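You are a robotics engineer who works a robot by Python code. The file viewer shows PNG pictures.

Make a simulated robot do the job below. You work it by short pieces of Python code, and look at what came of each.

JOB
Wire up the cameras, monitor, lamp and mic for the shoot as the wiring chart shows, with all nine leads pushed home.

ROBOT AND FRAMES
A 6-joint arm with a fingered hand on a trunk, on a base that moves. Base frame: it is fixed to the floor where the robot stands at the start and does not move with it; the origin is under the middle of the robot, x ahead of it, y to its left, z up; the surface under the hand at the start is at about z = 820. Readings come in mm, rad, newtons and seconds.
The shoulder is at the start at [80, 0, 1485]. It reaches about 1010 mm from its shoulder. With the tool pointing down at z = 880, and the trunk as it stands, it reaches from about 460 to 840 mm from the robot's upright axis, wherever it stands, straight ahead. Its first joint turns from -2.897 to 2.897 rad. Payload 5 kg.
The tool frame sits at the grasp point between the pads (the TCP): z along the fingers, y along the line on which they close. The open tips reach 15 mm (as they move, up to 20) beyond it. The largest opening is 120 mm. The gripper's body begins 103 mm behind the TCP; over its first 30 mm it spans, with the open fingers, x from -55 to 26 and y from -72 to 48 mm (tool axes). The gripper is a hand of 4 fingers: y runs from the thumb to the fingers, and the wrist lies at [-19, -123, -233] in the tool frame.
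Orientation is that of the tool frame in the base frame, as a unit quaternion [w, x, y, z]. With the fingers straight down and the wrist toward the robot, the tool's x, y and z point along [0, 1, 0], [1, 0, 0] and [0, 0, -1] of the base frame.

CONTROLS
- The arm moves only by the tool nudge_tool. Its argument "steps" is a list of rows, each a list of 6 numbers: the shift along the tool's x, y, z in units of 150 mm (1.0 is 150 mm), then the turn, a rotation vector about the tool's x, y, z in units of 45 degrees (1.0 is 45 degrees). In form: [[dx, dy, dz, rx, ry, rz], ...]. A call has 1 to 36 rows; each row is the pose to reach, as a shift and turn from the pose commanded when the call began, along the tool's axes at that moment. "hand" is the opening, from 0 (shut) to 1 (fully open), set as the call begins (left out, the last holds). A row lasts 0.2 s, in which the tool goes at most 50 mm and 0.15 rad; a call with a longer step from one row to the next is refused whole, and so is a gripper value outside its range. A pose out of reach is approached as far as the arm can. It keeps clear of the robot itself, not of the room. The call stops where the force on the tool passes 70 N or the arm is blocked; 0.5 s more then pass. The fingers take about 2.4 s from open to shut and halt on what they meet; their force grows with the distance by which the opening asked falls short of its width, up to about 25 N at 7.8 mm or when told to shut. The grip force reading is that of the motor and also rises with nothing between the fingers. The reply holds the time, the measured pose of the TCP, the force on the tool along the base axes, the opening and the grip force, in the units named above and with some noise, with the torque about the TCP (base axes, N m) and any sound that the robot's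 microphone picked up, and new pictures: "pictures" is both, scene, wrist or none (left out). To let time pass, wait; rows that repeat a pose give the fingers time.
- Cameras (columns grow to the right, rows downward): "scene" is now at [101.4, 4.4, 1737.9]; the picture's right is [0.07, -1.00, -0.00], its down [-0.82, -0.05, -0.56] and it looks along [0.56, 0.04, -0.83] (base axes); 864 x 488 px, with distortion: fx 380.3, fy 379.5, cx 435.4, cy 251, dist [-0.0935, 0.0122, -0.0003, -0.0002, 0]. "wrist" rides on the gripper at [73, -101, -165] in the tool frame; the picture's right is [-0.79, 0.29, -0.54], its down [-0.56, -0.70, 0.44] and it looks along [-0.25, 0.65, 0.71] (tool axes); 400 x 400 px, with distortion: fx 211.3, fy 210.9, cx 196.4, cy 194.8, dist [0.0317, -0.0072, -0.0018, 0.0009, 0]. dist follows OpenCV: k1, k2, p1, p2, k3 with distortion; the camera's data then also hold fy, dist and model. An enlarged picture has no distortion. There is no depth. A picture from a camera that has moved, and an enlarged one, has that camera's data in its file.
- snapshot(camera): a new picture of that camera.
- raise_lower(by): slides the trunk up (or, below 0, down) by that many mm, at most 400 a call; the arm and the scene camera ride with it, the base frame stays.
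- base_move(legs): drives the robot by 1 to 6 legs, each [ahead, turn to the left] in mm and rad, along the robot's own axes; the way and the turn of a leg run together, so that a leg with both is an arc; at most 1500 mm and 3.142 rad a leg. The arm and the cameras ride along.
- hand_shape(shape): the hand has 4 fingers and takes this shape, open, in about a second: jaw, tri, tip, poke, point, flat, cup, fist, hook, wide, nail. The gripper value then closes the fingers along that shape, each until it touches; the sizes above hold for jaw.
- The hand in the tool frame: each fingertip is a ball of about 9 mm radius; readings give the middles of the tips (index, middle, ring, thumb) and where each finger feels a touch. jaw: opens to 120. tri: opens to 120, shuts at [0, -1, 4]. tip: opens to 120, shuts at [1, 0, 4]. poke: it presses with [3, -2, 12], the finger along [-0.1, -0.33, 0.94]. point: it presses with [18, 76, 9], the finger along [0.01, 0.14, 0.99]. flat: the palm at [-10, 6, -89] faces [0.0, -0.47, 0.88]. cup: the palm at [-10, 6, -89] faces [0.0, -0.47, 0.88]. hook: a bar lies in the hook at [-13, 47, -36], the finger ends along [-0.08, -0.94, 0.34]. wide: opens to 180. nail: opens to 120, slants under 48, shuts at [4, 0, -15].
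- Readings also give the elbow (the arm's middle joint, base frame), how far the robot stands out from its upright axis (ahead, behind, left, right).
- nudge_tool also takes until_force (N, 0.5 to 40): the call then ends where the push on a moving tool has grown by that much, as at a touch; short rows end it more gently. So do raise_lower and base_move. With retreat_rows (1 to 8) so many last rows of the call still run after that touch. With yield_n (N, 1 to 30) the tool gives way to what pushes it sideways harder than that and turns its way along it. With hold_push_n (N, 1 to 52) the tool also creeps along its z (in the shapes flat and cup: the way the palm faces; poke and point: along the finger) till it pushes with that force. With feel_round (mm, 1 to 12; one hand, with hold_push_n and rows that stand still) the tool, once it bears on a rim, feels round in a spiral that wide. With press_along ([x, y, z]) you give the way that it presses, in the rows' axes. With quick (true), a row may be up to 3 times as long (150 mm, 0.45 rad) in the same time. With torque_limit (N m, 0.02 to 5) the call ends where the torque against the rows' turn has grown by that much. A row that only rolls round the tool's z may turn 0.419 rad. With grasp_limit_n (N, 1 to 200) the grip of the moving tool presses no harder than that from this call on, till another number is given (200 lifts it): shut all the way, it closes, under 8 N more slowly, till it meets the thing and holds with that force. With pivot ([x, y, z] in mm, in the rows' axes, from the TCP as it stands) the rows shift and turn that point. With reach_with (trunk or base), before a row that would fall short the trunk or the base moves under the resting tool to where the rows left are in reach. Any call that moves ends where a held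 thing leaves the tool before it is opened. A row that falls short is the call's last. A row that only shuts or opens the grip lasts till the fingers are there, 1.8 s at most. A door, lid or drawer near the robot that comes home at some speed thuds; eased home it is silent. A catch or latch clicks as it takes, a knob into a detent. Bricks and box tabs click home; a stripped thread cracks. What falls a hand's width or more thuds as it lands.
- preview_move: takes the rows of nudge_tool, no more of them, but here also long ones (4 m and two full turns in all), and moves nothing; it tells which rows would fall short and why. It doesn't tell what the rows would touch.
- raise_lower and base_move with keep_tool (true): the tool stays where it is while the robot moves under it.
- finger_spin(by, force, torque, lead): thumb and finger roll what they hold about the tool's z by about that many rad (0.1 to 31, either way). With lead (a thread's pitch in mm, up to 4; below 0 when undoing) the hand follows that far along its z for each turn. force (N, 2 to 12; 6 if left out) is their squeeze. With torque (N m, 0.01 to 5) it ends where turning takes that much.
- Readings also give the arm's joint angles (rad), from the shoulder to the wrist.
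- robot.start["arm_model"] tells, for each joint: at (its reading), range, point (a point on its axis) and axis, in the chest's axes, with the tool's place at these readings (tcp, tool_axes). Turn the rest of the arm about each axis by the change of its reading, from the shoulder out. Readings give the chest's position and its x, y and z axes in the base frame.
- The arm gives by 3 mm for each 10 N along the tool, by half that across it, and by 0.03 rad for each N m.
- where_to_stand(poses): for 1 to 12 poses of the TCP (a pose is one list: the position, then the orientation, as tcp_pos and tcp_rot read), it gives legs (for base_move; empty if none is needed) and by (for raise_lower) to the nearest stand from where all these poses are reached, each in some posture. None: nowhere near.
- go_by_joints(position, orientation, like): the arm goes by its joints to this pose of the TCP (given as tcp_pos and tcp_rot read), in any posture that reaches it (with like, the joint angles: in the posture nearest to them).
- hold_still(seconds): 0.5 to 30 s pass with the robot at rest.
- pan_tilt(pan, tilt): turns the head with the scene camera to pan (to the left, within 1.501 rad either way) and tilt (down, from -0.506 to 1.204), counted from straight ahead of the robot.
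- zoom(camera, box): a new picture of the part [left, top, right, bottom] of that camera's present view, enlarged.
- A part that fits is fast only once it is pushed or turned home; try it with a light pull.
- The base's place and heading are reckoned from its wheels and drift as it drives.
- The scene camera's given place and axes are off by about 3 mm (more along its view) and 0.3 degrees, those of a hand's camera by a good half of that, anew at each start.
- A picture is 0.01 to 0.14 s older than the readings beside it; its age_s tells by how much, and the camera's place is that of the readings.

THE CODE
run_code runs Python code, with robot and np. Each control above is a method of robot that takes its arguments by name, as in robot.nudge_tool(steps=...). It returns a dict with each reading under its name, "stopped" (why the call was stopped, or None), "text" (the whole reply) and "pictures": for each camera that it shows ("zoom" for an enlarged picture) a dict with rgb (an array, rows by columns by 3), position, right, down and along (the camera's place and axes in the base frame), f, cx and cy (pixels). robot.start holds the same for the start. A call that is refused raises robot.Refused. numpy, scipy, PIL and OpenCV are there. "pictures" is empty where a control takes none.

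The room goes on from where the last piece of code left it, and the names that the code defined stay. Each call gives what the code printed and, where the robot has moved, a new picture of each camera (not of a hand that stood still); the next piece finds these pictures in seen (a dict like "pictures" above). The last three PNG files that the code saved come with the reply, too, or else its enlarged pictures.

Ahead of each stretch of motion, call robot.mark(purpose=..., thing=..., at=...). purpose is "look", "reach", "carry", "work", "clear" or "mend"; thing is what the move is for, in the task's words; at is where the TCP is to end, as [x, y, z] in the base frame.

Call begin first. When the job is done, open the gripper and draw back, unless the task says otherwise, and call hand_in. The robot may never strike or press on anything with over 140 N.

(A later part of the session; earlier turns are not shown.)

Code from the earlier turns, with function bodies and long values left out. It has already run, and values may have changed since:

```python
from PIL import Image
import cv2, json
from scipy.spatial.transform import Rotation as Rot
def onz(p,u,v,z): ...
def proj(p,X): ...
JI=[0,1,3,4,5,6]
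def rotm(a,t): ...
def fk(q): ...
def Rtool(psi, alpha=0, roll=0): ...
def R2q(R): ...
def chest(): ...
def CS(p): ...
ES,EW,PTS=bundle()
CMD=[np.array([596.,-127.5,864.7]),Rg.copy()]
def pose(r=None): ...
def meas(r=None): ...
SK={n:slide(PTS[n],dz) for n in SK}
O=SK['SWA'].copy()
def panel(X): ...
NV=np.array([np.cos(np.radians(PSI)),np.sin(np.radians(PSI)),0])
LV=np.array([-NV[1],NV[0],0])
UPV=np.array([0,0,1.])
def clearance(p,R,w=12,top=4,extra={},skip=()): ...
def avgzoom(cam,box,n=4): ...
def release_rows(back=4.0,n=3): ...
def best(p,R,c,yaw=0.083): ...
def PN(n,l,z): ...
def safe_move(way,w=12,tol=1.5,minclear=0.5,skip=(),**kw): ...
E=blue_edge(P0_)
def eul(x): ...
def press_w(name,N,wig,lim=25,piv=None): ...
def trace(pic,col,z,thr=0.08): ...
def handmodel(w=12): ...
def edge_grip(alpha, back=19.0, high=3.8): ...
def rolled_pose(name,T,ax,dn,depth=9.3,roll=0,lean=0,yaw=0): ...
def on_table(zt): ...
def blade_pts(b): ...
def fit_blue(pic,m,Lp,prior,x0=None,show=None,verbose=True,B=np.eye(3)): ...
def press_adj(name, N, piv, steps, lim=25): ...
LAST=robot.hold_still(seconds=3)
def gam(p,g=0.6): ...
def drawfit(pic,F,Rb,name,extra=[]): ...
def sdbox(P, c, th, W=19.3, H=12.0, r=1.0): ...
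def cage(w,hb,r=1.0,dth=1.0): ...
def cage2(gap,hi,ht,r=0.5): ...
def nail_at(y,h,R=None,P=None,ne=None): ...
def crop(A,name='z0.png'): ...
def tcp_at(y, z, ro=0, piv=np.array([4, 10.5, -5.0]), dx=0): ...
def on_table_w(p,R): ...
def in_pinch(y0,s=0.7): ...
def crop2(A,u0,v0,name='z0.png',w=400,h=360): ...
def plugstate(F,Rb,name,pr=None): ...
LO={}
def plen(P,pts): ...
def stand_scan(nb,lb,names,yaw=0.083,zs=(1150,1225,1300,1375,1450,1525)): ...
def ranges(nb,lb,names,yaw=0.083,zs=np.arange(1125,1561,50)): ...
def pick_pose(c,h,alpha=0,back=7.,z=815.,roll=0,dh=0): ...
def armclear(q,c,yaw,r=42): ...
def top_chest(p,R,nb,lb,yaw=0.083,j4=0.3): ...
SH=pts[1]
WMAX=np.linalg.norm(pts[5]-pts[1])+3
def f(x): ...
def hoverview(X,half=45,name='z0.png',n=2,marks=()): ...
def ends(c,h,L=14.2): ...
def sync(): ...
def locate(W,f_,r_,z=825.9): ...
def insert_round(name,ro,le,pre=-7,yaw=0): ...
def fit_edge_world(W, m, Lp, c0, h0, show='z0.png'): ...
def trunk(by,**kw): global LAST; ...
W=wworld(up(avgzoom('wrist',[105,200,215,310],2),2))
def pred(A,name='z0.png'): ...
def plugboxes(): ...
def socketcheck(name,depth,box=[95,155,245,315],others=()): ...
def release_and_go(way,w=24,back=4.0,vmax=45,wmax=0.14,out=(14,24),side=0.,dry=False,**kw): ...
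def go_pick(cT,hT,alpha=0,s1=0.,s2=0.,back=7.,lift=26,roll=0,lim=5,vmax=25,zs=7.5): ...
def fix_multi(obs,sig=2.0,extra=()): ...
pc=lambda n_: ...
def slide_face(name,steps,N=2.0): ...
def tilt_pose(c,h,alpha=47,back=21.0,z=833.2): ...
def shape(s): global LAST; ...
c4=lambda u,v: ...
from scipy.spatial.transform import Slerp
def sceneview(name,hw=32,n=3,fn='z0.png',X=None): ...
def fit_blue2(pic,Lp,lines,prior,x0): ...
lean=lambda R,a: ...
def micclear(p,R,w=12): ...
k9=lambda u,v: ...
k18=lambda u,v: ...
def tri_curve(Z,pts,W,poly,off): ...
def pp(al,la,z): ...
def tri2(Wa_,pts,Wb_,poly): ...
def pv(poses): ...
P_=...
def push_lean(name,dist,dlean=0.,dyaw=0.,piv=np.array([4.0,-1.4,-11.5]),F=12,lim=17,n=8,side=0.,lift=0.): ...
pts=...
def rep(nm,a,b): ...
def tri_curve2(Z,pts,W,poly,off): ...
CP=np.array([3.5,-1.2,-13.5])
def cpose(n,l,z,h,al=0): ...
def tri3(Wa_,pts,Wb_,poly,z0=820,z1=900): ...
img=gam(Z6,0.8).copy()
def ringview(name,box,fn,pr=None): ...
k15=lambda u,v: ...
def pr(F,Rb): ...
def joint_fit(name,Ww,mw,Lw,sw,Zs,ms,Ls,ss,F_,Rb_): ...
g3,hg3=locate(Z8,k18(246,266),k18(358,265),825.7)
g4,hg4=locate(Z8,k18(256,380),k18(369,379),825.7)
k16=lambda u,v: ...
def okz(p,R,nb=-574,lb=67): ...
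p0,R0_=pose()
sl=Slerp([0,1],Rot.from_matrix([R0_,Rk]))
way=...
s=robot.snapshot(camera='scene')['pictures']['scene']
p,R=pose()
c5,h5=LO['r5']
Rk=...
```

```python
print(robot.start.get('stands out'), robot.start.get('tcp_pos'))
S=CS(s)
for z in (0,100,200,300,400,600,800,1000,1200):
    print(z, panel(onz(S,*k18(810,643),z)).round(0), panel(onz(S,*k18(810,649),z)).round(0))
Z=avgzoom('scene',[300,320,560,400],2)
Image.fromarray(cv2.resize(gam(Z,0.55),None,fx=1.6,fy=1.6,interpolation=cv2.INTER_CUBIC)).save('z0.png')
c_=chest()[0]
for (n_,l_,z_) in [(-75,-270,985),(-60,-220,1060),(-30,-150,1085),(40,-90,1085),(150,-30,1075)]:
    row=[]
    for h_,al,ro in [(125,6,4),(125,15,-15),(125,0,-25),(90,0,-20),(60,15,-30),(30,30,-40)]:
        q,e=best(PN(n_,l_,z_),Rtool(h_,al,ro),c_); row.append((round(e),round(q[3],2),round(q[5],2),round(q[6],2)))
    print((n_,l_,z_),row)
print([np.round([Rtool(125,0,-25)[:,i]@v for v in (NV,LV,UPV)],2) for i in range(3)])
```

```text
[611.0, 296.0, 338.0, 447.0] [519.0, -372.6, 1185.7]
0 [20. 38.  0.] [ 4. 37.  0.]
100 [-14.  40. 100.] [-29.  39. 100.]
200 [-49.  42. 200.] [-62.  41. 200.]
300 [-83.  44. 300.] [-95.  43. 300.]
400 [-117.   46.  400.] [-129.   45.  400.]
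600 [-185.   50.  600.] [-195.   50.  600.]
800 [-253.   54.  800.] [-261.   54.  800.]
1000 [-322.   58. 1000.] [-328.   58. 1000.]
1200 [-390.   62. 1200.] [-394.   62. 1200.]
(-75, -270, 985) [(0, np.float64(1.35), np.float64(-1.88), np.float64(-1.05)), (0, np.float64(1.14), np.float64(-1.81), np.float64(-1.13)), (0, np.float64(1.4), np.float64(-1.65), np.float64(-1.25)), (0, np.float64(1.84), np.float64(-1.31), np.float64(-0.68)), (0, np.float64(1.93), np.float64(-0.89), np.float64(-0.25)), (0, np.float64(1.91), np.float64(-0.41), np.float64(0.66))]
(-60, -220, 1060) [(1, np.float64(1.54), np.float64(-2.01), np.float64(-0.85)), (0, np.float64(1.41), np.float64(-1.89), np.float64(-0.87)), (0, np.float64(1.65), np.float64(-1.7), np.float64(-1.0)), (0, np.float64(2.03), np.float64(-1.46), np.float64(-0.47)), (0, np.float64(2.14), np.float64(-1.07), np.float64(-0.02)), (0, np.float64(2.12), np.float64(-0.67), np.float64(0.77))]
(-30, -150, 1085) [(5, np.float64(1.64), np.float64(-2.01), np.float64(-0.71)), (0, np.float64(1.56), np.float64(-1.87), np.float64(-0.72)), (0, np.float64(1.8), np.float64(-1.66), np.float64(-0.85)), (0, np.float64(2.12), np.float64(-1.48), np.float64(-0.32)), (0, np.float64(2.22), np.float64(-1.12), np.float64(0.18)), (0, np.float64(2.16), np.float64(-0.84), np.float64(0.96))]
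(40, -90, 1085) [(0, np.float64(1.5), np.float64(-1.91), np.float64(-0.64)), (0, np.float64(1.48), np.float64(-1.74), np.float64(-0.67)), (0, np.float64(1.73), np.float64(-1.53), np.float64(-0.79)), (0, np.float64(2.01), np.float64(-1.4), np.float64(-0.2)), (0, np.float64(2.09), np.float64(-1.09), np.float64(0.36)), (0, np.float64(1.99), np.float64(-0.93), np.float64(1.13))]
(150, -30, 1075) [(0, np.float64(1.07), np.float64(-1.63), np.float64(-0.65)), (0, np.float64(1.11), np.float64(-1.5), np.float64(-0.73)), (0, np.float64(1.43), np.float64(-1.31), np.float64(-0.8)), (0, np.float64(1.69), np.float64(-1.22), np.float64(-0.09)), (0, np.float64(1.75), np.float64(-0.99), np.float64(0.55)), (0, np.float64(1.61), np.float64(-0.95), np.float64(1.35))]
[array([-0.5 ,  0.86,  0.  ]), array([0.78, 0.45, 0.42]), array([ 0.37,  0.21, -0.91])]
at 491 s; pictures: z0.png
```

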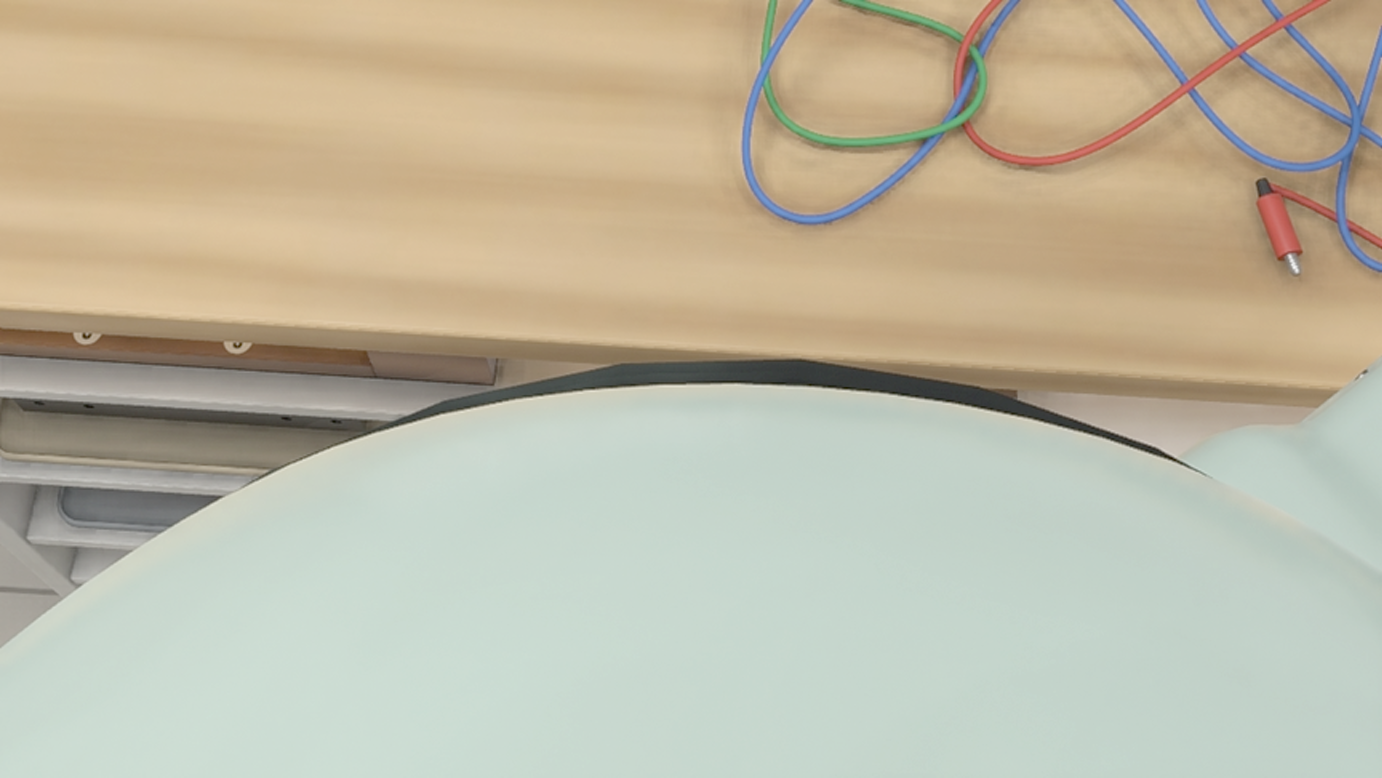

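```python
pk5,Rk5=pick_pose(c5,h5,7,7.5,roll=5)
print(panel(g4),panel(g3))
for nb in (-648,-625,-610,-595,-580):
    o=[top_chest(pk5,Rk5,nb,67)]
    for al,ro in [(0,0),(0,-5),(0,-8)]:
        o.append(top_chest(*pick_pose(g4,99.6,al,7.5,roll=ro),nb,67))
    print(nb,[None if x is None else (float(x[0]),x[2]) for x in o])
for al,ro in [(0,0),(0,-5),(0,-8)]: print(clearance(*pick_pose(g4,99.6,al,7.5,roll=ro),23,3,skip=['table']))
```

```text
[328.07   33.256 825.7  ] [368.312  36.651 825.7  ]
-648 [None, None, None, None]
-625 [None, None, (1150.0, (-15, 'BChump')), (1200.0, (-13, 'BChump'))]
-610 [(1187.5, (11, 'GChump')), (1150.0, (0, 'BChump')), (1225.0, (-2, 'BChump')), (1250.0, (-7, 'BChump'))]
-595 [(1250.0, (20, 'GChump')), (1225.0, (11, 'BChump')), (1275.0, (6, 'BChump')), (1300.0, (5, 'BChump'))]
-580 [(1300.0, (29, 'GChump')), (1275.0, (19, 'BChump')), (1312.5, (10, 'BChump')), (1325.0, (2, 'BChump'))]
[(31.4, 'flange', 'BClens'), (42.0, 'curled', 'wall'), (43.2, 'index', 'wall')]
[(10.2, 'flange', 'BClens'), (44.6, 'palm', 'chartR2'), (45.3, 'index', 'wall')]
[(-2.6, 'flange', 'BClens'), (37.0, 'flange', 'BC'), (42.6, 'flange', 'GClens')]
at 491 s; pictures: none, as the robot has not moved
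```

```python
def wts(ps):
    r=robot.where_to_stand(poses=[[float(x) for x in np.r_[p,R2q(R)]] for p,R in ps]); return r['text']
print(wts([(pk5,Rk5)]))
print(wts([pick_pose(g4,99.6,0,7.5)]))
print(wts([pick_pose(g3,99.6,0,7.5)]))
print(wts([pick_pose(PN(410,40,825),99.6,0,7.5)]))
print(wts([pick_pose(PN(410,40,825),180,0,7.5)]))
```

```text
legs: [[0.0, -1.107], [167.7, 0.0], [0.0, 1.107]]
by: -300.0
legs: [[0.0, -0.785], [106.1, 0.0], [0.0, 0.785]]
by: -300.0
legs: None
by: None
legs: None
by: None
legs: None
by: None
at 491 s; pictures: scene, wrist
```

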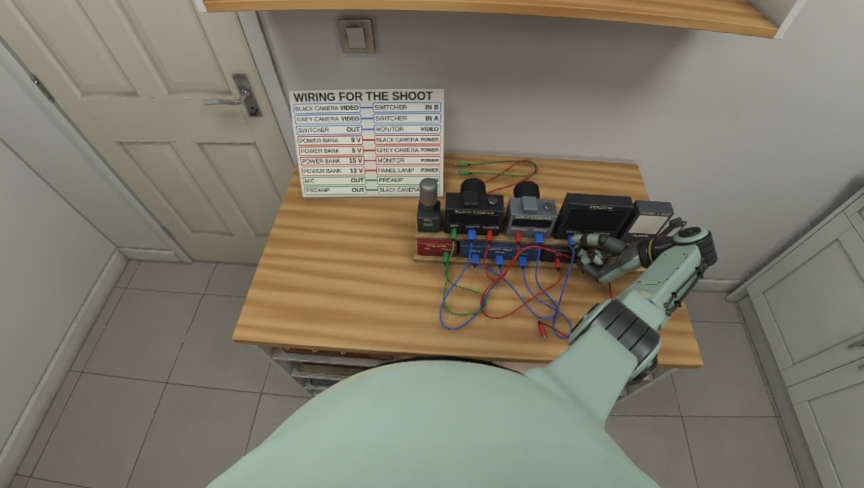

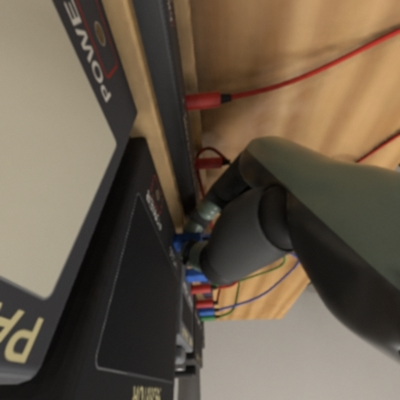

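```python
p,R=pose()
def sl(Ra,Rb_,s): return Rot.from_rotvec(Rot.from_matrix(Rb_@Ra.T).as_rotvec()*s).as_matrix()@Ra
RH=Rtool(128,6,2)
way=[(PN(-70,-272,985),sl(R,Rtool(30,30,-40),0.3)),(PN(-45,-215,1065),sl(R,Rtool(30,30,-40),0.95)),(PN(20,-120,1085),Rtool(75,12,-20)),(PN(128,-32,1064),RH)]
release_and_go(way,w=22,back=12,side=-2.5,dry=True)
print(clearance(PN(200,-32,1064),RH,120,4), clearance(PN(200,-32,951),RH,120,4))
print(best(PN(200,-32,951),RH,PN(-576,67,1300)))
```

```text
rows 36 ik err 0.0 qmin [ 0.31  0.01  0.71 -0.38 -1.9  -0.7 ] qmax [ 0.87  0.86  2.15  0.75 -0.88  1.62] clear [(22.5, 'index', 'relief MONVID'), (31.2, 'index', 'relief MONVID')]
[(53.2, 'flange', 'wallshelf'), (77.5, 'thumb', 'BC'), (77.5, 'thumb', 'GClens'), (84.4, 'thumb', 'GChump')] [(-1.1, 'thumb', 'GClens'), (36.2, 'thumb', 'shelf'), (40.4, 'thumb', 'GC'), (43.4, 'thumb', 'BC')]
(array([ 0.306,  0.862,  0.   ,  1.181,  0.524, -1.676, -0.694]), np.float64(2.8620537519993325e-13))
at 491 s; pictures: none, as the robot has not moved
```

```python
robot.mark(purpose='clear',thing='blue lead at the monitor VIDEO socket',at=[float(v) for v in PN(20,-120,1085)])
r=release_and_go(way[:3],w=22,back=12,side=-2.5)
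shape('nail')
```

```text
rows 29 ik err 0.0 qmin [ 0.43  0.02  0.71 -0.38 -1.9   0.02] qmax [ 0.87  0.78  2.15  0.75 -0.88  1.62] clear [(22.5, 'index', 'relief MONVID'), (31.2, 'index', 'relief MONVID')]
t 496.9 p [ 798.8 -122.8 1084.6] F [0.0, 1.2, 0.1] T [-0.01, 0.03, -0.03] w 21.3 ff 0.1 stop None
   tips [0.5, 20.2, 5.1] [-0.1, -20.9, 5.1] q [0.436, 0.323, 0.0, 2.04, 0.25, -1.375, 0.021]
   > joints allow a turn about the tool's z of: [1.396, -1.745]
   cmd [ 793.246 -127.367 1085.   ] fk [ 799.289 -122.208 1084.996] dR [-0.251  0.09   0.317]
sync preview [ 798.6 -122.6 1085. ] meas [ 799.  -122.5 1084.8] dR [-0.03  0.03  0.05]
nail 115.0 [[0.9, 62.7, 5.1], [-10.8, -4.3, -55.8], [-33.5, -8.1, -65.0], [0.1, -68.3, 3.0]]
at 498 s; pictures: scene, wrist
```

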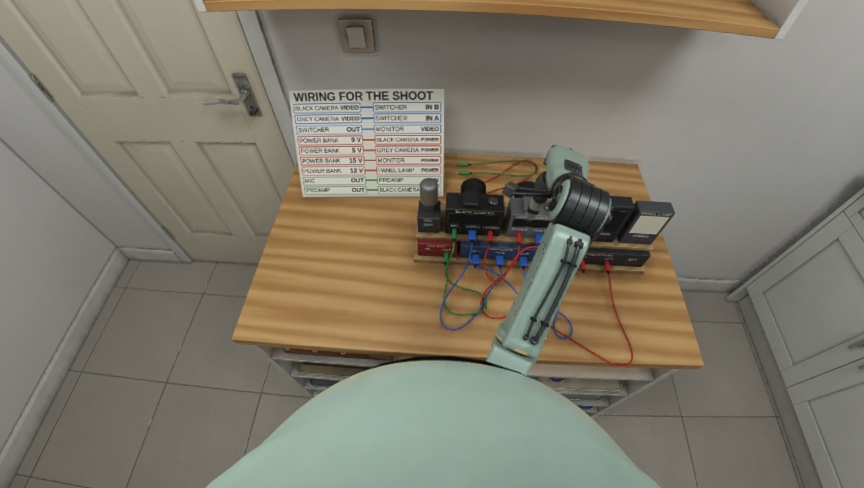

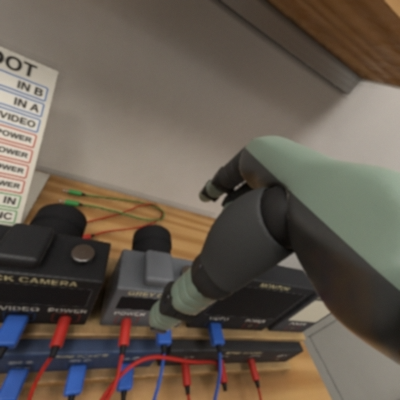

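```python
def rectify(pic,X,half=16,k=9,a=None,b=None):
    a=-LV if a is None else a; b=-UPV if b is None else b
    g=(np.arange(2*half*k)+0.5)/k-half; U,V=np.meshgrid(g,g); P=X+U.reshape(-1,1)*a+V.reshape(-1,1)*b
    uv=proj(pic,P).astype(np.float32).reshape(U.shape+(2,))
    return cv2.remap(pic['rgb'],uv[...,0],uv[...,1],cv2.INTER_CUBIC)
def sockets_scene(names,fn='z0.png',n=4,half=16,k=9):
    s=robot.snapshot(camera='scene')['pictures']['scene']; out={}; tiles=[]
    for nm in names:
        u,v=proj(CS(s),SK[nm]); hw=40
        Z=CS(avgzoom('scene',[u-hw,v-hw*9/16,u+hw,v+hw*9/16],n)); out[nm]=Z
        im=rectify(Z,SK[nm],half,k); im=(255*(im/255.)**0.55).astype(np.uint8).copy(); c_=half*k
        cv2.drawMarker(im,(c_,c_),(0,255,255),cv2.MARKER_CROSS,9,1); tiles.append(im)
        d=SK[nm]-Z['position']; print(nm,'view dir (n,l,z)',np.round([d@NV,d@LV,d[2]],0))
    Image.fromarray(np.hstack(tiles)).save(fn); return out
PRE=sockets_scene(['PREIN','MICOUT','V15','LAMP'])
PRE_full=CS(avgzoom('scene',[280,80,700,316],3))
Image.fromarray(cv2.resize(gam(PRE_full,0.7),None,fx=1.8,fy=1.8,interpolation=cv2.INTER_CUBIC)).save('z1.png')
Wh=hoverview(PN(280,0,826),half=70,name='z2.png',marks=ends(c5,h5))
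```

```text
PREIN view dir (n,l,z) [ 547.   51. -809.]
MICOUT view dir (n,l,z) [ 572.   50. -742.]
V15 view dir (n,l,z) [ 547. -475. -809.]
LAMP view dir (n,l,z) [ 572. -472. -742.]
mark [344.2 520.8]
mark [371.4 513.3]
mark [449.  491.6]
mark [472.1 485.1]
at 498 s; pictures: z0.png, z1.png, z2.png
```

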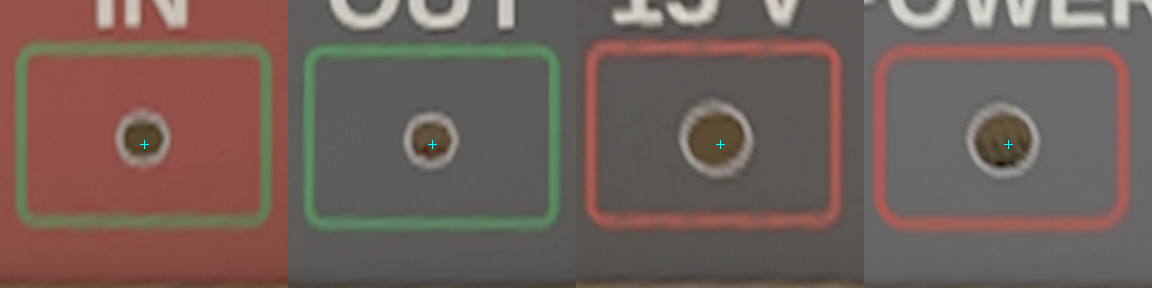

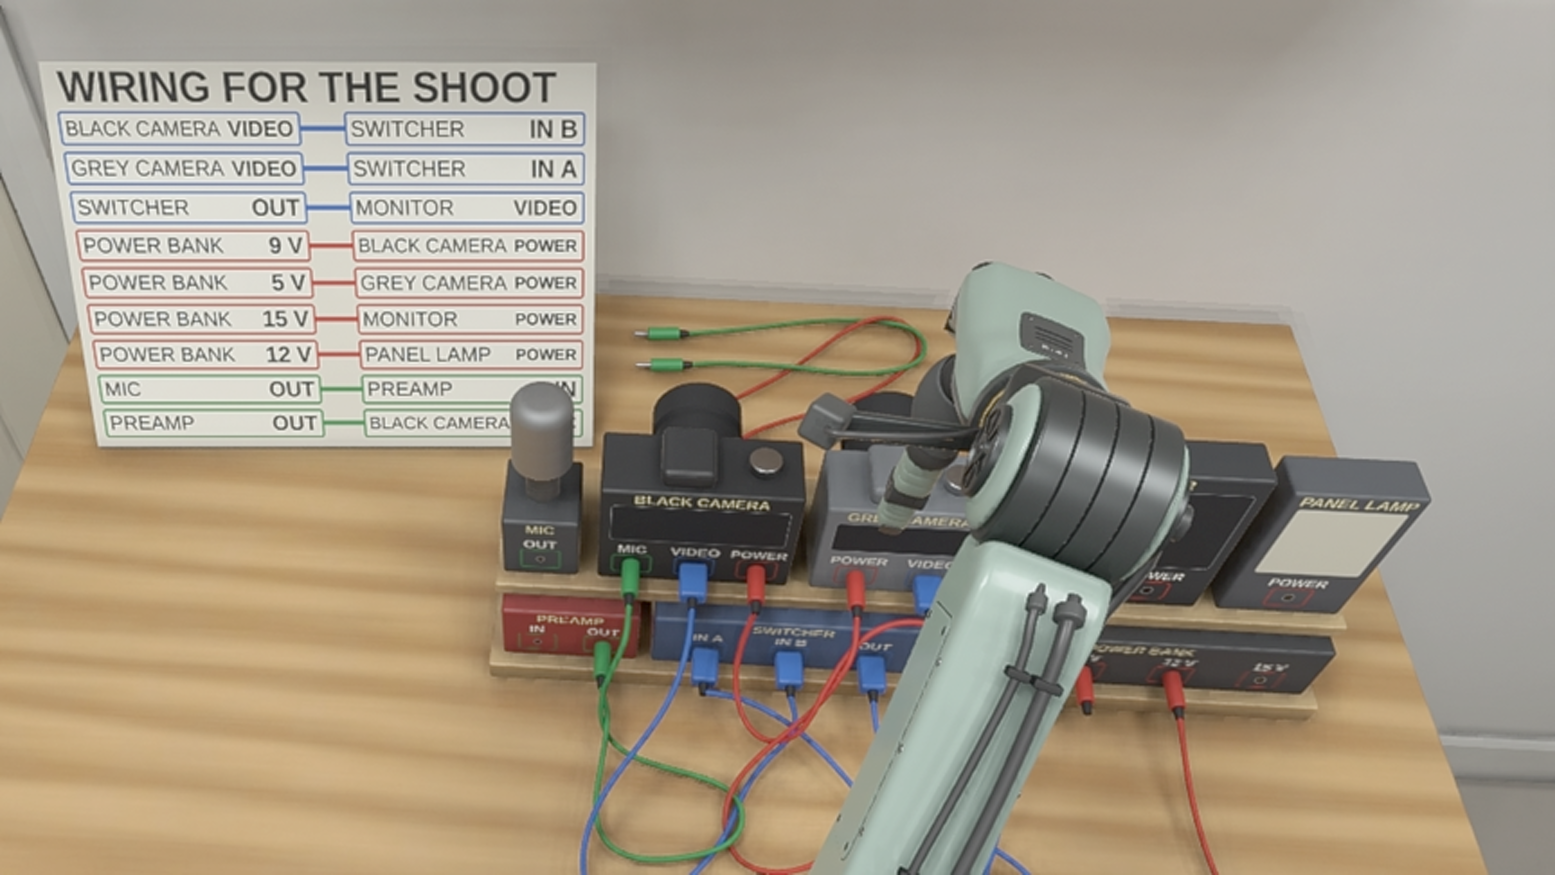

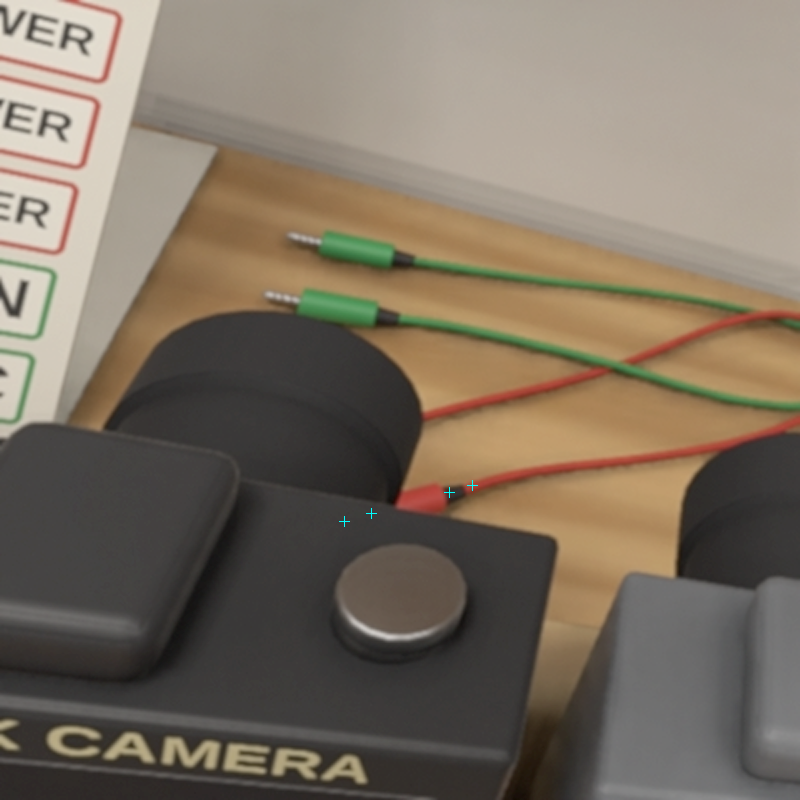

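```python
Wc=hoverview(PN(335,-130,826),half=38,name='z0.png',n=4)
Zc=sceneview(None,hw=40,n=4,fn='z1.png',X=PN(335,-120,826))
```

```text
socket px [642.2 369.2] px/mm n,l,z [array([-0.27, -3.57]), array([-5.06, -0.24]), array([ 0.88, -3.7 ])]
at 498 s; pictures: z0.png, z1.png
```

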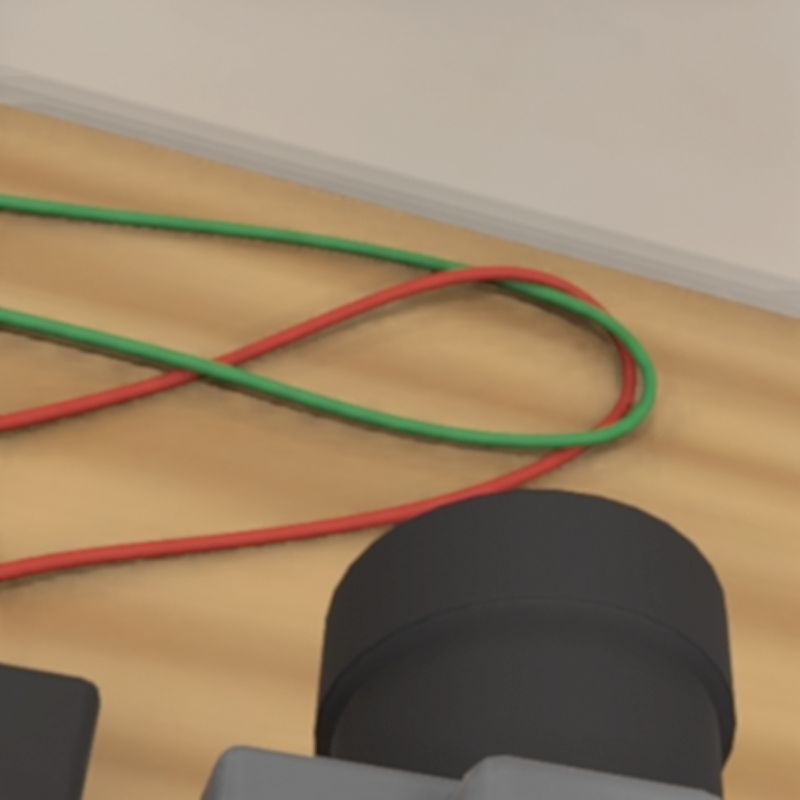

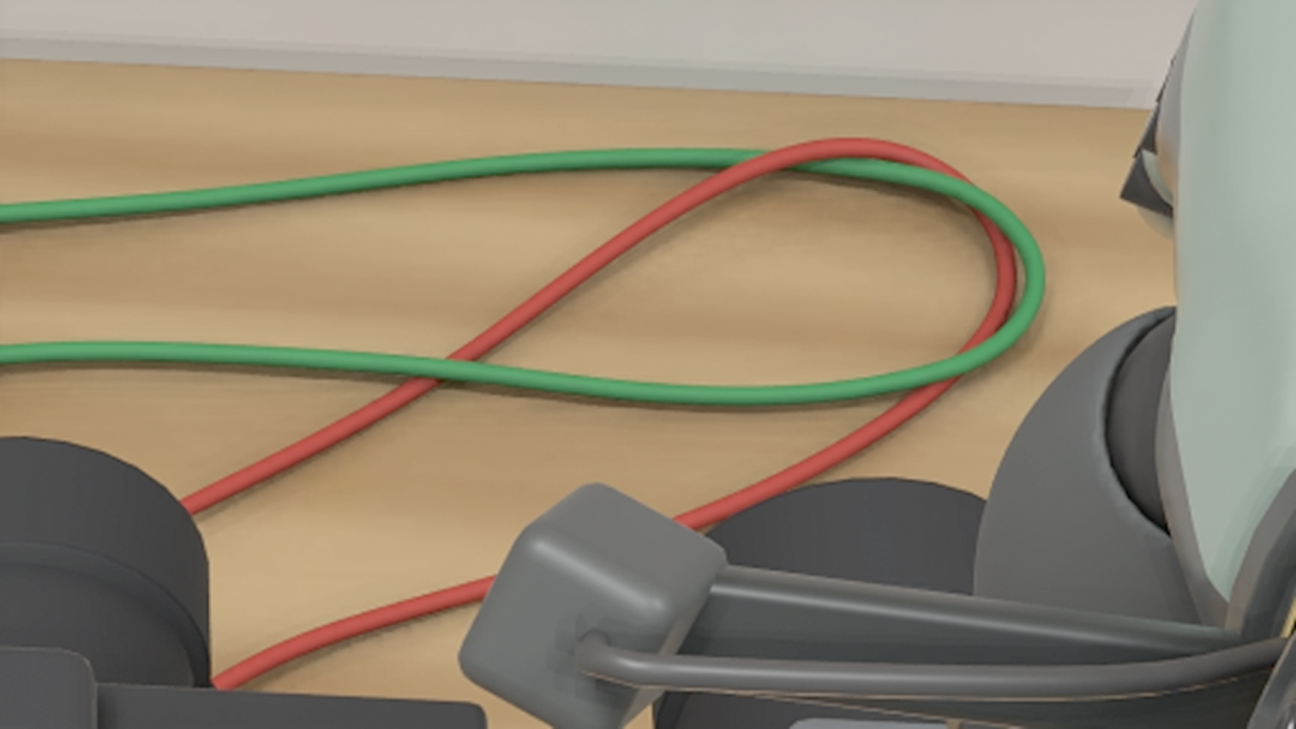

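```python
hg4=99.6
pk,Rk=pick_pose(g4,hg4,0,7.5)
T1=PN(195,22,1072)
print(clearance(T1+NV*73,Rk,23,3), clearance(T1+NV*73-UPV*138,Rk,23,3))
q,e=best(T1,Rk,chest()[0]); print(q.round(2),e,armclear(q,PN(-575,67,1275),0.083))
for dz in (48,0):
    q,e=best(pk+UPV*dz,Rk,PN(-575,67,1275)); print(q.round(2),round(e,1),armclear(q,PN(-575,67,1275),0.083),clearance(pk+UPV*dz,Rk,23,3,skip=['table']))
robot.mark(purpose='reach',thing='green lead lying behind the stand',at=[float(v) for v in pk])
r=safe_move([(T1,Rk)],w=60,vmax=26,hand=23/120)
```

```text
[(32.4, 'flange', 'wallshelf'), (69.1, 'index', 'chartR5'), (76.9, 'index', 'chartR4')] [(47.3, 'palm', 'chartR4'), (51.5, 'index', 'chartR4'), (53.3, 'index', 'chartR3')]
[ 0.12  0.85  0.    1.23  0.12 -1.45 -0.18] 7.62277813421277e-13 (52, 'BChump')
[ 0.1   1.01  0.    0.68  0.13 -1.06 -0.21] 0.0 (35, 'BChump') [(41.1, 'index', 'wall'), (42.0, 'curled', 'wall'), (44.0, 'palm', 'chartR3')]
[ 0.1   1.04  0.    0.49  0.14 -0.9  -0.24] 0.0 (10, 'BChump') [(31.4, 'flange', 'BClens'), (41.1, 'index', 'wall'), (42.0, 'curled', 'wall')]
ik err 0.0 q end [ 0.12  0.85  1.23  0.12 -1.45 -0.18] clear (67.8, 'thumb', 'BChump')
t 500.2 p [ 954.9   29.8 1071.9] F [0.4, 0.1, -0.2] T [-0.01, 0.0, -0.03] w 24.1 ff 0.0 stop None
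   tips [4.2, 19.7, -15.0] [2.4, -22.7, -17.3] q [0.117, 0.853, 0.0, 1.222, 0.126, -1.443, -0.176]
   > joints allow a turn about the tool's z of: [1.571, -0.873]
   cmd [ 955.532   29.005 1072.   ] fk [ 956.361   30.743 1071.032] dR [ 0.309  0.189 -0.032]
at 500 s; pictures: scene, wrist
```

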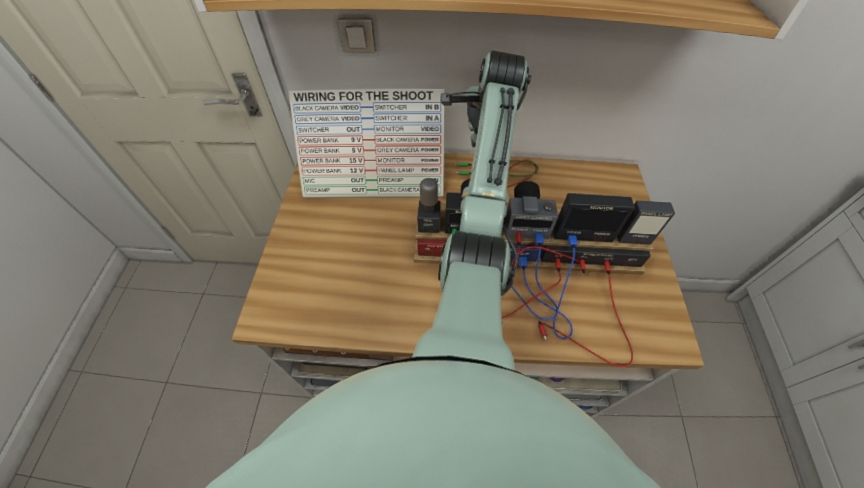

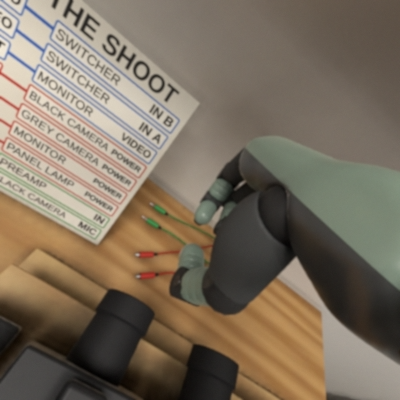

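```python
sync()
Wh1=hoverview(PN(290,30,826),half=60,name='z0.png',marks=ends(g4,hg4)+ends(c5,h5))
for nb in (-575,-572):
  for ro in (-2,0,2,4):
    pk,Rk=pick_pose(g4-NV*10,hg4,0,7.5,roll=ro); row=[]
    for cz_ in (1250,1270,1285,1300,1315):
        q,e=best(pk,Rk,PN(nb,67,cz_)); row.append((cz_,round(e),float(q[3].round(2)),armclear(q,PN(nb,67,cz_),0.083)[0]))
    print(nb,ro,row,clearance(pk,Rk,23,1,skip=['table']))
```

```text
sync preview [ 955.8   28.7 1072.1] meas [ 955.6   30.3 1071.5] dR [ 0.05  0.01 -0.09]
mark [388.7 268.9]
mark [412.8 283.9]
mark [484.9 328.8]
mark [507.4 342.7]
mark [345.8 662.3]
mark [377.5 659. ]
mark [469.9 649.5]
mark [497.7 646.7]
-575 -2 [(1250, 0, 0.78, -19), (1270, 0, 0.72, -10), (1285, 0, 0.66, -5), (1300, 0, 0.6, 2), (1315, 0, 0.52, 9)] [(16.0, 'flange', 'BClens')]
-575 0 [(1250, 0, 0.72, -11), (1270, 0, 0.65, -2), (1285, 0, 0.59, 5), (1300, 0, 0.52, 12), (1315, 0, 0.4, 21)] [(24.3, 'flange', 'BClens')]
-575 2 [(1250, 0, 0.65, -2), (1270, 0, 0.57, 7), (1285, 0, 0.5, 15), (1300, 0, 0.39, 25), (1315, 1, 0.21, 38)] [(32.6, 'flange', 'BClens')]
-575 4 [(1250, 0, 0.56, 7), (1270, 0, 0.47, 18), (1285, 0, 0.35, 30), (1300, 2, 0.21, 41), (1315, 6, 0.21, 41)] [(40.8, 'flange', 'BClens')]
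-572 -2 [(1250, 0, 0.81, -21), (1270, 0, 0.75, -12), (1285, 0, 0.7, -6), (1300, 0, 0.64, 0), (1315, 0, 0.56, 6)] [(16.0, 'flange', 'BClens')]
-572 0 [(1250, 0, 0.75, -13), (1270, 0, 0.69, -4), (1285, 0, 0.63, 2), (1300, 0, 0.56, 9), (1315, 0, 0.47, 17)] [(24.3, 'flange', 'BClens')]
-572 2 [(1250, 0, 0.68, -5), (1270, 0, 0.61, 4), (1285, 0, 0.55, 12), (1300, 0, 0.46, 21), (1315, 0, 0.3, 33)] [(32.6, 'flange', 'BClens')]
-572 4 [(1250, 0, 0.61, 5), (1270, 0, 0.52, 14), (1285, 0, 0.43, 24), (1300, 0, 0.21, 42), (1315, 4, 0.21, 42)] [(40.8, 'flange', 'BClens')]
at 500 s; pictures: scene, wrist, z0.png
```

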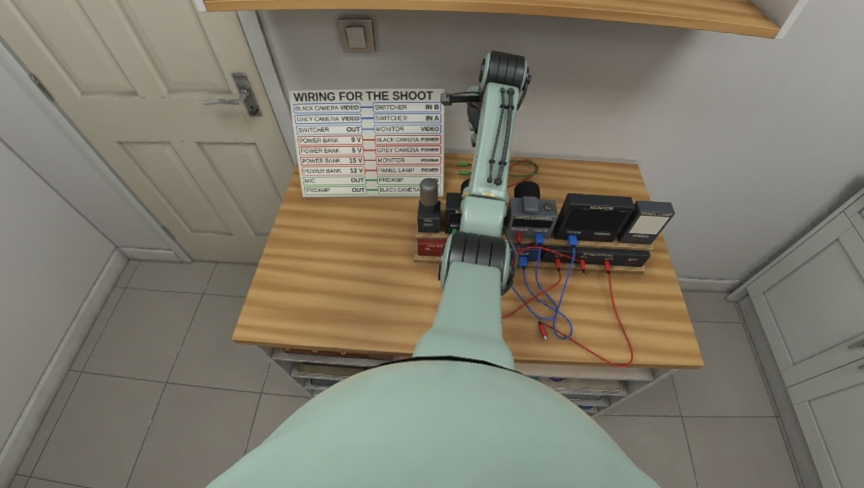

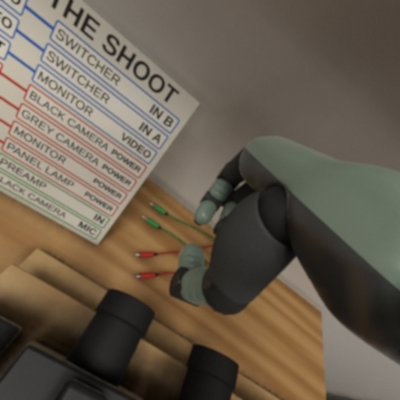

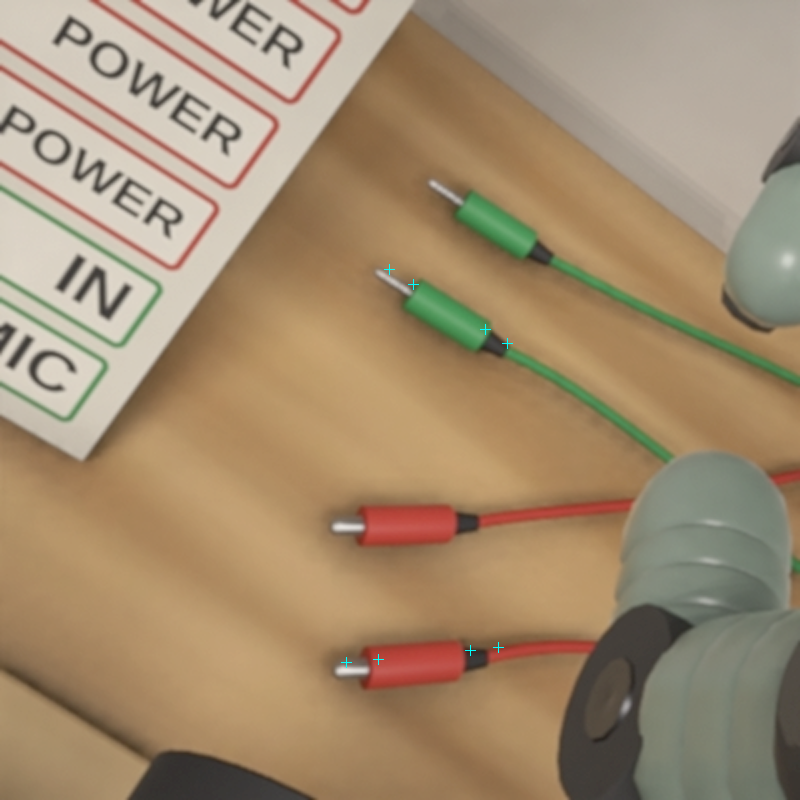

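```python
c0,y0=chest(); t0=LAST['clock']
LAST=robot.base_move(legs=[[73,0]]); print(LAST['stopped'],LAST['robot x, y, heading'] if 'robot x, y, heading' in LAST else [k for k in LAST], LAST['clock']-t0)
c1,y1=chest(); CMD[0]=CMD[0]+(c1-c0); print(c0,c1,y0,y1,CMD[0],meas()[0],panel(c1))
if LAST['stopped'] is None:
    trunk(1298-c1[2]); sync()
```

```text
None [186.6, 8.5, 0.083] 1.6000000000000227
[ 111.5    5.1 1412.5] [ 184.1    9.3 1414.3] 0.08299175629974871 0.08530033831579847 [1028.323   33.672 1073.567] [1029.7     36.159 1073.954] [-575.312   67.991 1414.3  ]
trunk [184.1, 9.6, 1297.3] stop None cmd [1028.3   33.7  957.3] meas [1030.2   36.6  957.9] F [0.8, -0.5, 0.8]
sync preview [1029.9   36.5  956.4] meas [1030.2   36.6  957.9] dR [-0.07  0.12 -0.05]
at 504 s; pictures: scene, wrist
```

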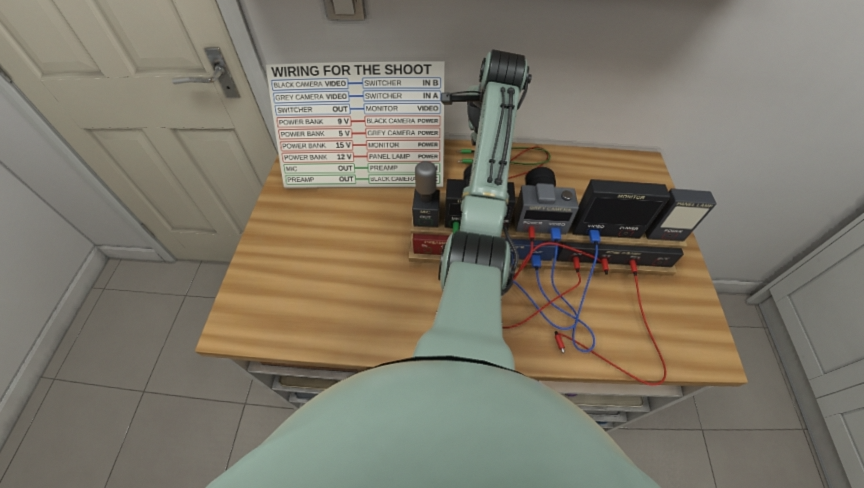

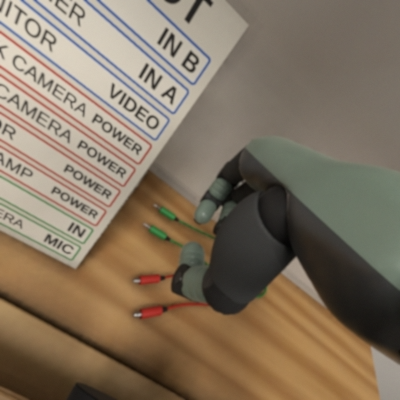

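```python
POST=sockets_scene(['PREIN','MICOUT','V15','LAMP','MONPOW'])
Wh2=hoverview(PN(320,20,826),half=45,name='z1.png',marks=ends(g4,hg4)+ends(g3,100.7))
```

```text
PREIN view dir (n,l,z) [ 473.   52. -692.]
MICOUT view dir (n,l,z) [ 499.   50. -625.]
V15 view dir (n,l,z) [ 473. -475. -692.]
LAMP view dir (n,l,z) [ 499. -472. -625.]
MONPOW view dir (n,l,z) [ 499. -374. -625.]
mark [248.2 255.3]
mark [293.  282.8]
mark [425.9 364.5]
mark [466.9 389.6]
mark [342.   89.3]
mark [383.3 115.1]
mark [506. 192.]
mark [543.8 215.7]
at 504 s; pictures: z0.png, z1.png
```

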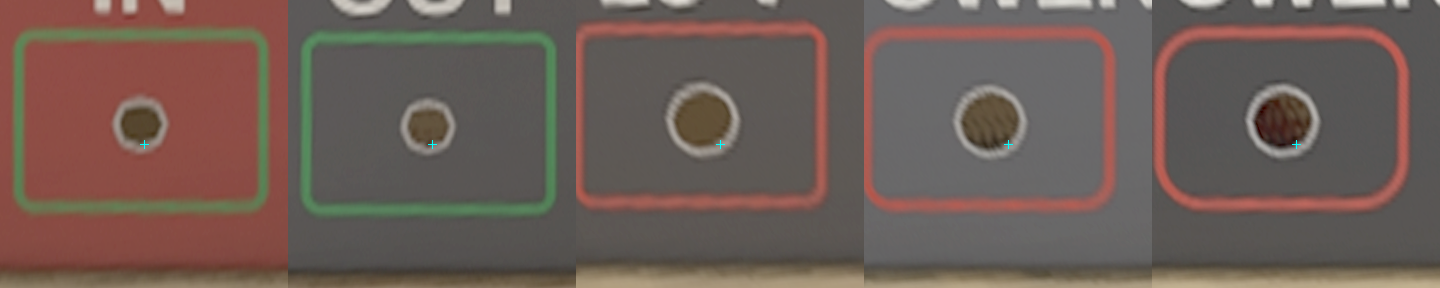

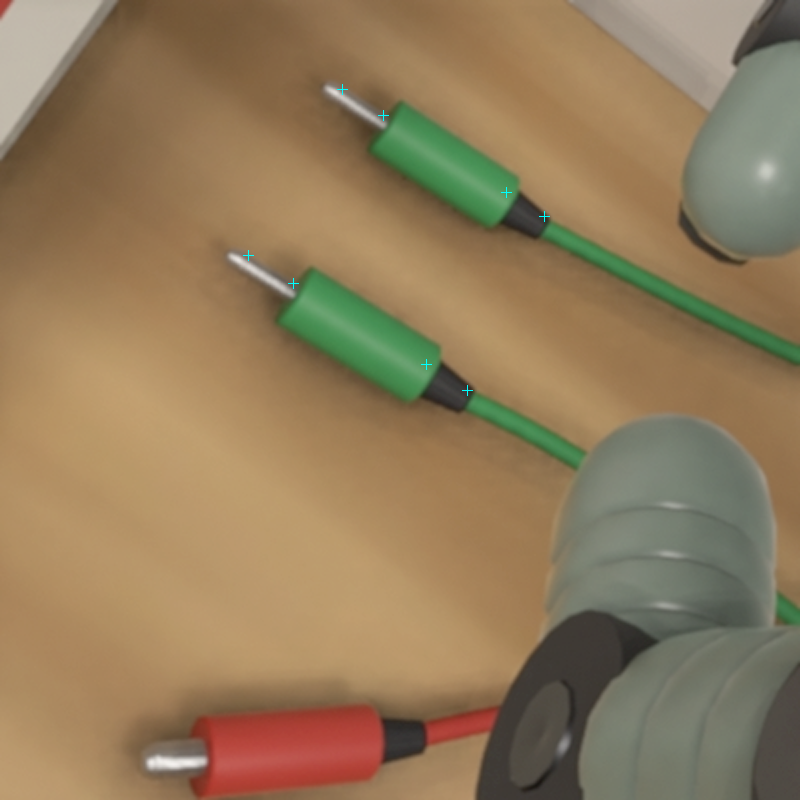

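```python
for nm in SK:
    l_=panel(SK[nm])[1]; SK[nm]=SK[nm]+NV*(1.15+(124-l_)/525*0.35)+LV*0.25
O=O+NV*1.25+LV*0.25
cG,hG=locate(Wh2,(297,295),(424,374),825.4); cG3,hG3=locate(Wh2,(387,127),(504,202),825.4)
pk,Rk=pick_pose(cG,hG,0,7.5,roll=1.5); y=Rk[:,1].copy(); y[2]=0
for s_,dz in [(6,48),(6,8),(11,0)]:
    q,e=best(pk-y*s_+UPV*dz,Rk,chest()[0]); print(q.round(2),round(e,1),armclear(q,chest()[0],0.083),clearance(pk-y*s_+UPV*dz,Rk,23,2,skip=['table']))
pv([(pk-y*6+UPV*48,Rk),(pk-y*6+UPV*5,Rk),(pk-y*11-UPV*4,Rk)])
```

```text
[1085.8   50.2  825.4] [325.4  31.8 825.4] hd 99.2 len 27.2
[1125.4   56.9  825.4] [365.4  35.1 825.4] hd 99.9 len 27.2
[ 0.11  1.01  0.    0.64  0.12 -1.04 -0.21] 0.0 (45, 'BChump') [(46.0, 'palm', 'chartR3'), (47.8, 'palm', 'chartR2')]
[ 0.11  1.04  0.    0.45  0.14 -0.88 -0.24] 0.0 (26, 'BChump') [(37.0, 'flange', 'BClens'), (46.0, 'palm', 'chartR2')]
[ 0.11  1.01  0.    0.49  0.14 -0.89 -0.24] 0.0 (16, 'BChump') [(27.8, 'flange', 'BClens'), (46.4, 'palm', 'chartR2')]
every row is in reach
fingertips at the last pose, as now bent (base frame): [[1098.0, 45.0, 823.0], [1077.0, 26.0, 865.0], [1077.0, 4.0, 876.0], [1057.0, 37.0, 827.0]]
at 504 s; pictures: scene, wrist
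```

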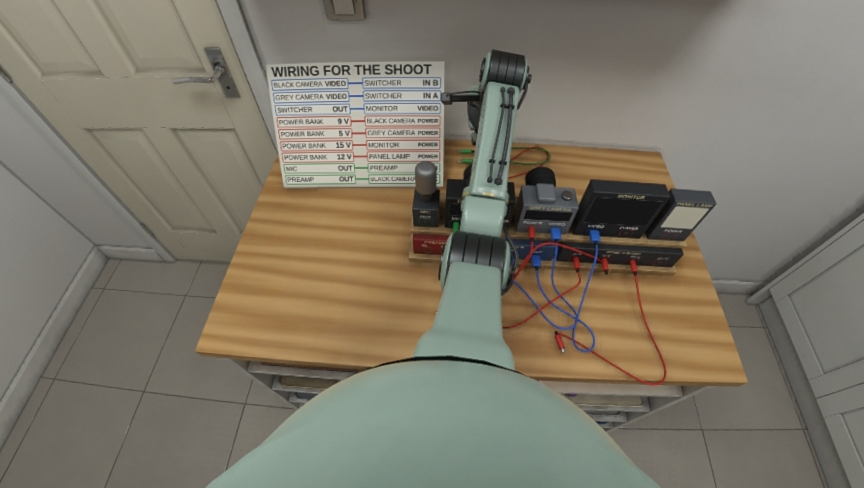

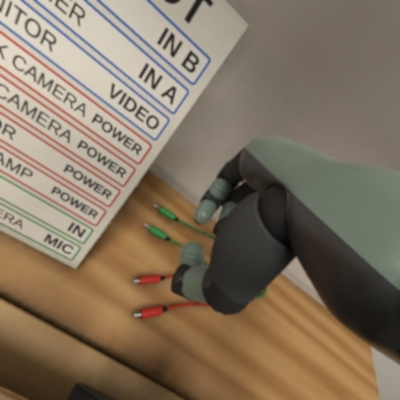

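```python
q_=np.array([0.806,0.822,0.0,0.628,0.74,-1.723,1.599]); c_=np.array([110.5,2.4,1414.3]); Rz=rotm(UPV,0.083)
pts=[Rz@x+c_ for x in fk(q_)[2]]; print(np.round(pts))
S=CS(s); img=cv2.resize(gam(s,0.7),None,fx=4,fy=4,interpolation=cv2.INTER_CUBIC)
E,W=pts[3],pts[5]
for t in np.linspace(0,1,9):
    X=E+(W-E)*t; d=X-S['position']; a=np.cross(d,W-E); a/=np.linalg.norm(a)
    for rr,col in ((0,(255,0,0)),(42,(0,0,255)),(-42,(0,0,255))):
        u,v=(proj(S,X+a*rr)+0.5)*4; cv2.circle(img,(int(u),int(v)),4,col,-1)
Image.fromarray(img[800:1700,2100:3000]).save('z0.png')
q,e=best(pk-y*11,Rk,chest()[0]); P_=[panel(Rz@x+chest()[0]) for x in fk(q)[2]]; print(np.round(P_))
```

```text
Traceback (most recent call last):
  File "code336", line 2, in <module>
    pts=[Rz@x+c_ for x in fk(q_)[2]]; print(np.round(pts))
         ~~^~
ValueError: matmul: Input operand 1 does not have enough dimensions (has 0, gufunc core with signature (n?,k),(k,m?)->(n?,m?) requires 1)
at 504 s; pictures: none, as the robot has not moved
```

```python
J_=fk(q_)[2]; print(type(J_), list(J_.keys()) if isinstance(J_,dict) else len(J_))
E,W=Rz@J_[3]+c_,Rz@J_[5]+c_
S=CS(s); img=cv2.resize(gam(s,0.7),None,fx=4,fy=4,interpolation=cv2.INTER_CUBIC)
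for t in np.linspace(0,1,9):
    X=E+(W-E)*t; d=X-S['position']; a=np.cross(d,W-E); a/=np.linalg.norm(a)
    for rr,col in ((0,(255,0,0)),(42,(0,0,255)),(-42,(0,0,255))):
        u,v=(proj(S,X+a*rr)+0.5)*4; cv2.circle(img,(int(u),int(v)),4,col,-1)
Image.fromarray(img[800:1700,2100:3000]).save('z0.png')
q,e=best(pk-y*11,Rk,chest()[0]); print([panel(Rz@fk(q)[2][i]+chest()[0]).round() for i in (3,5)])
```

```text
<class 'dict'> [0, 1, 3, 4, 5, 6]
[array([-134.,   28., 1114.]), array([ 201.,   -8., 1051.])]
at 504 s; pictures: z0.png
```

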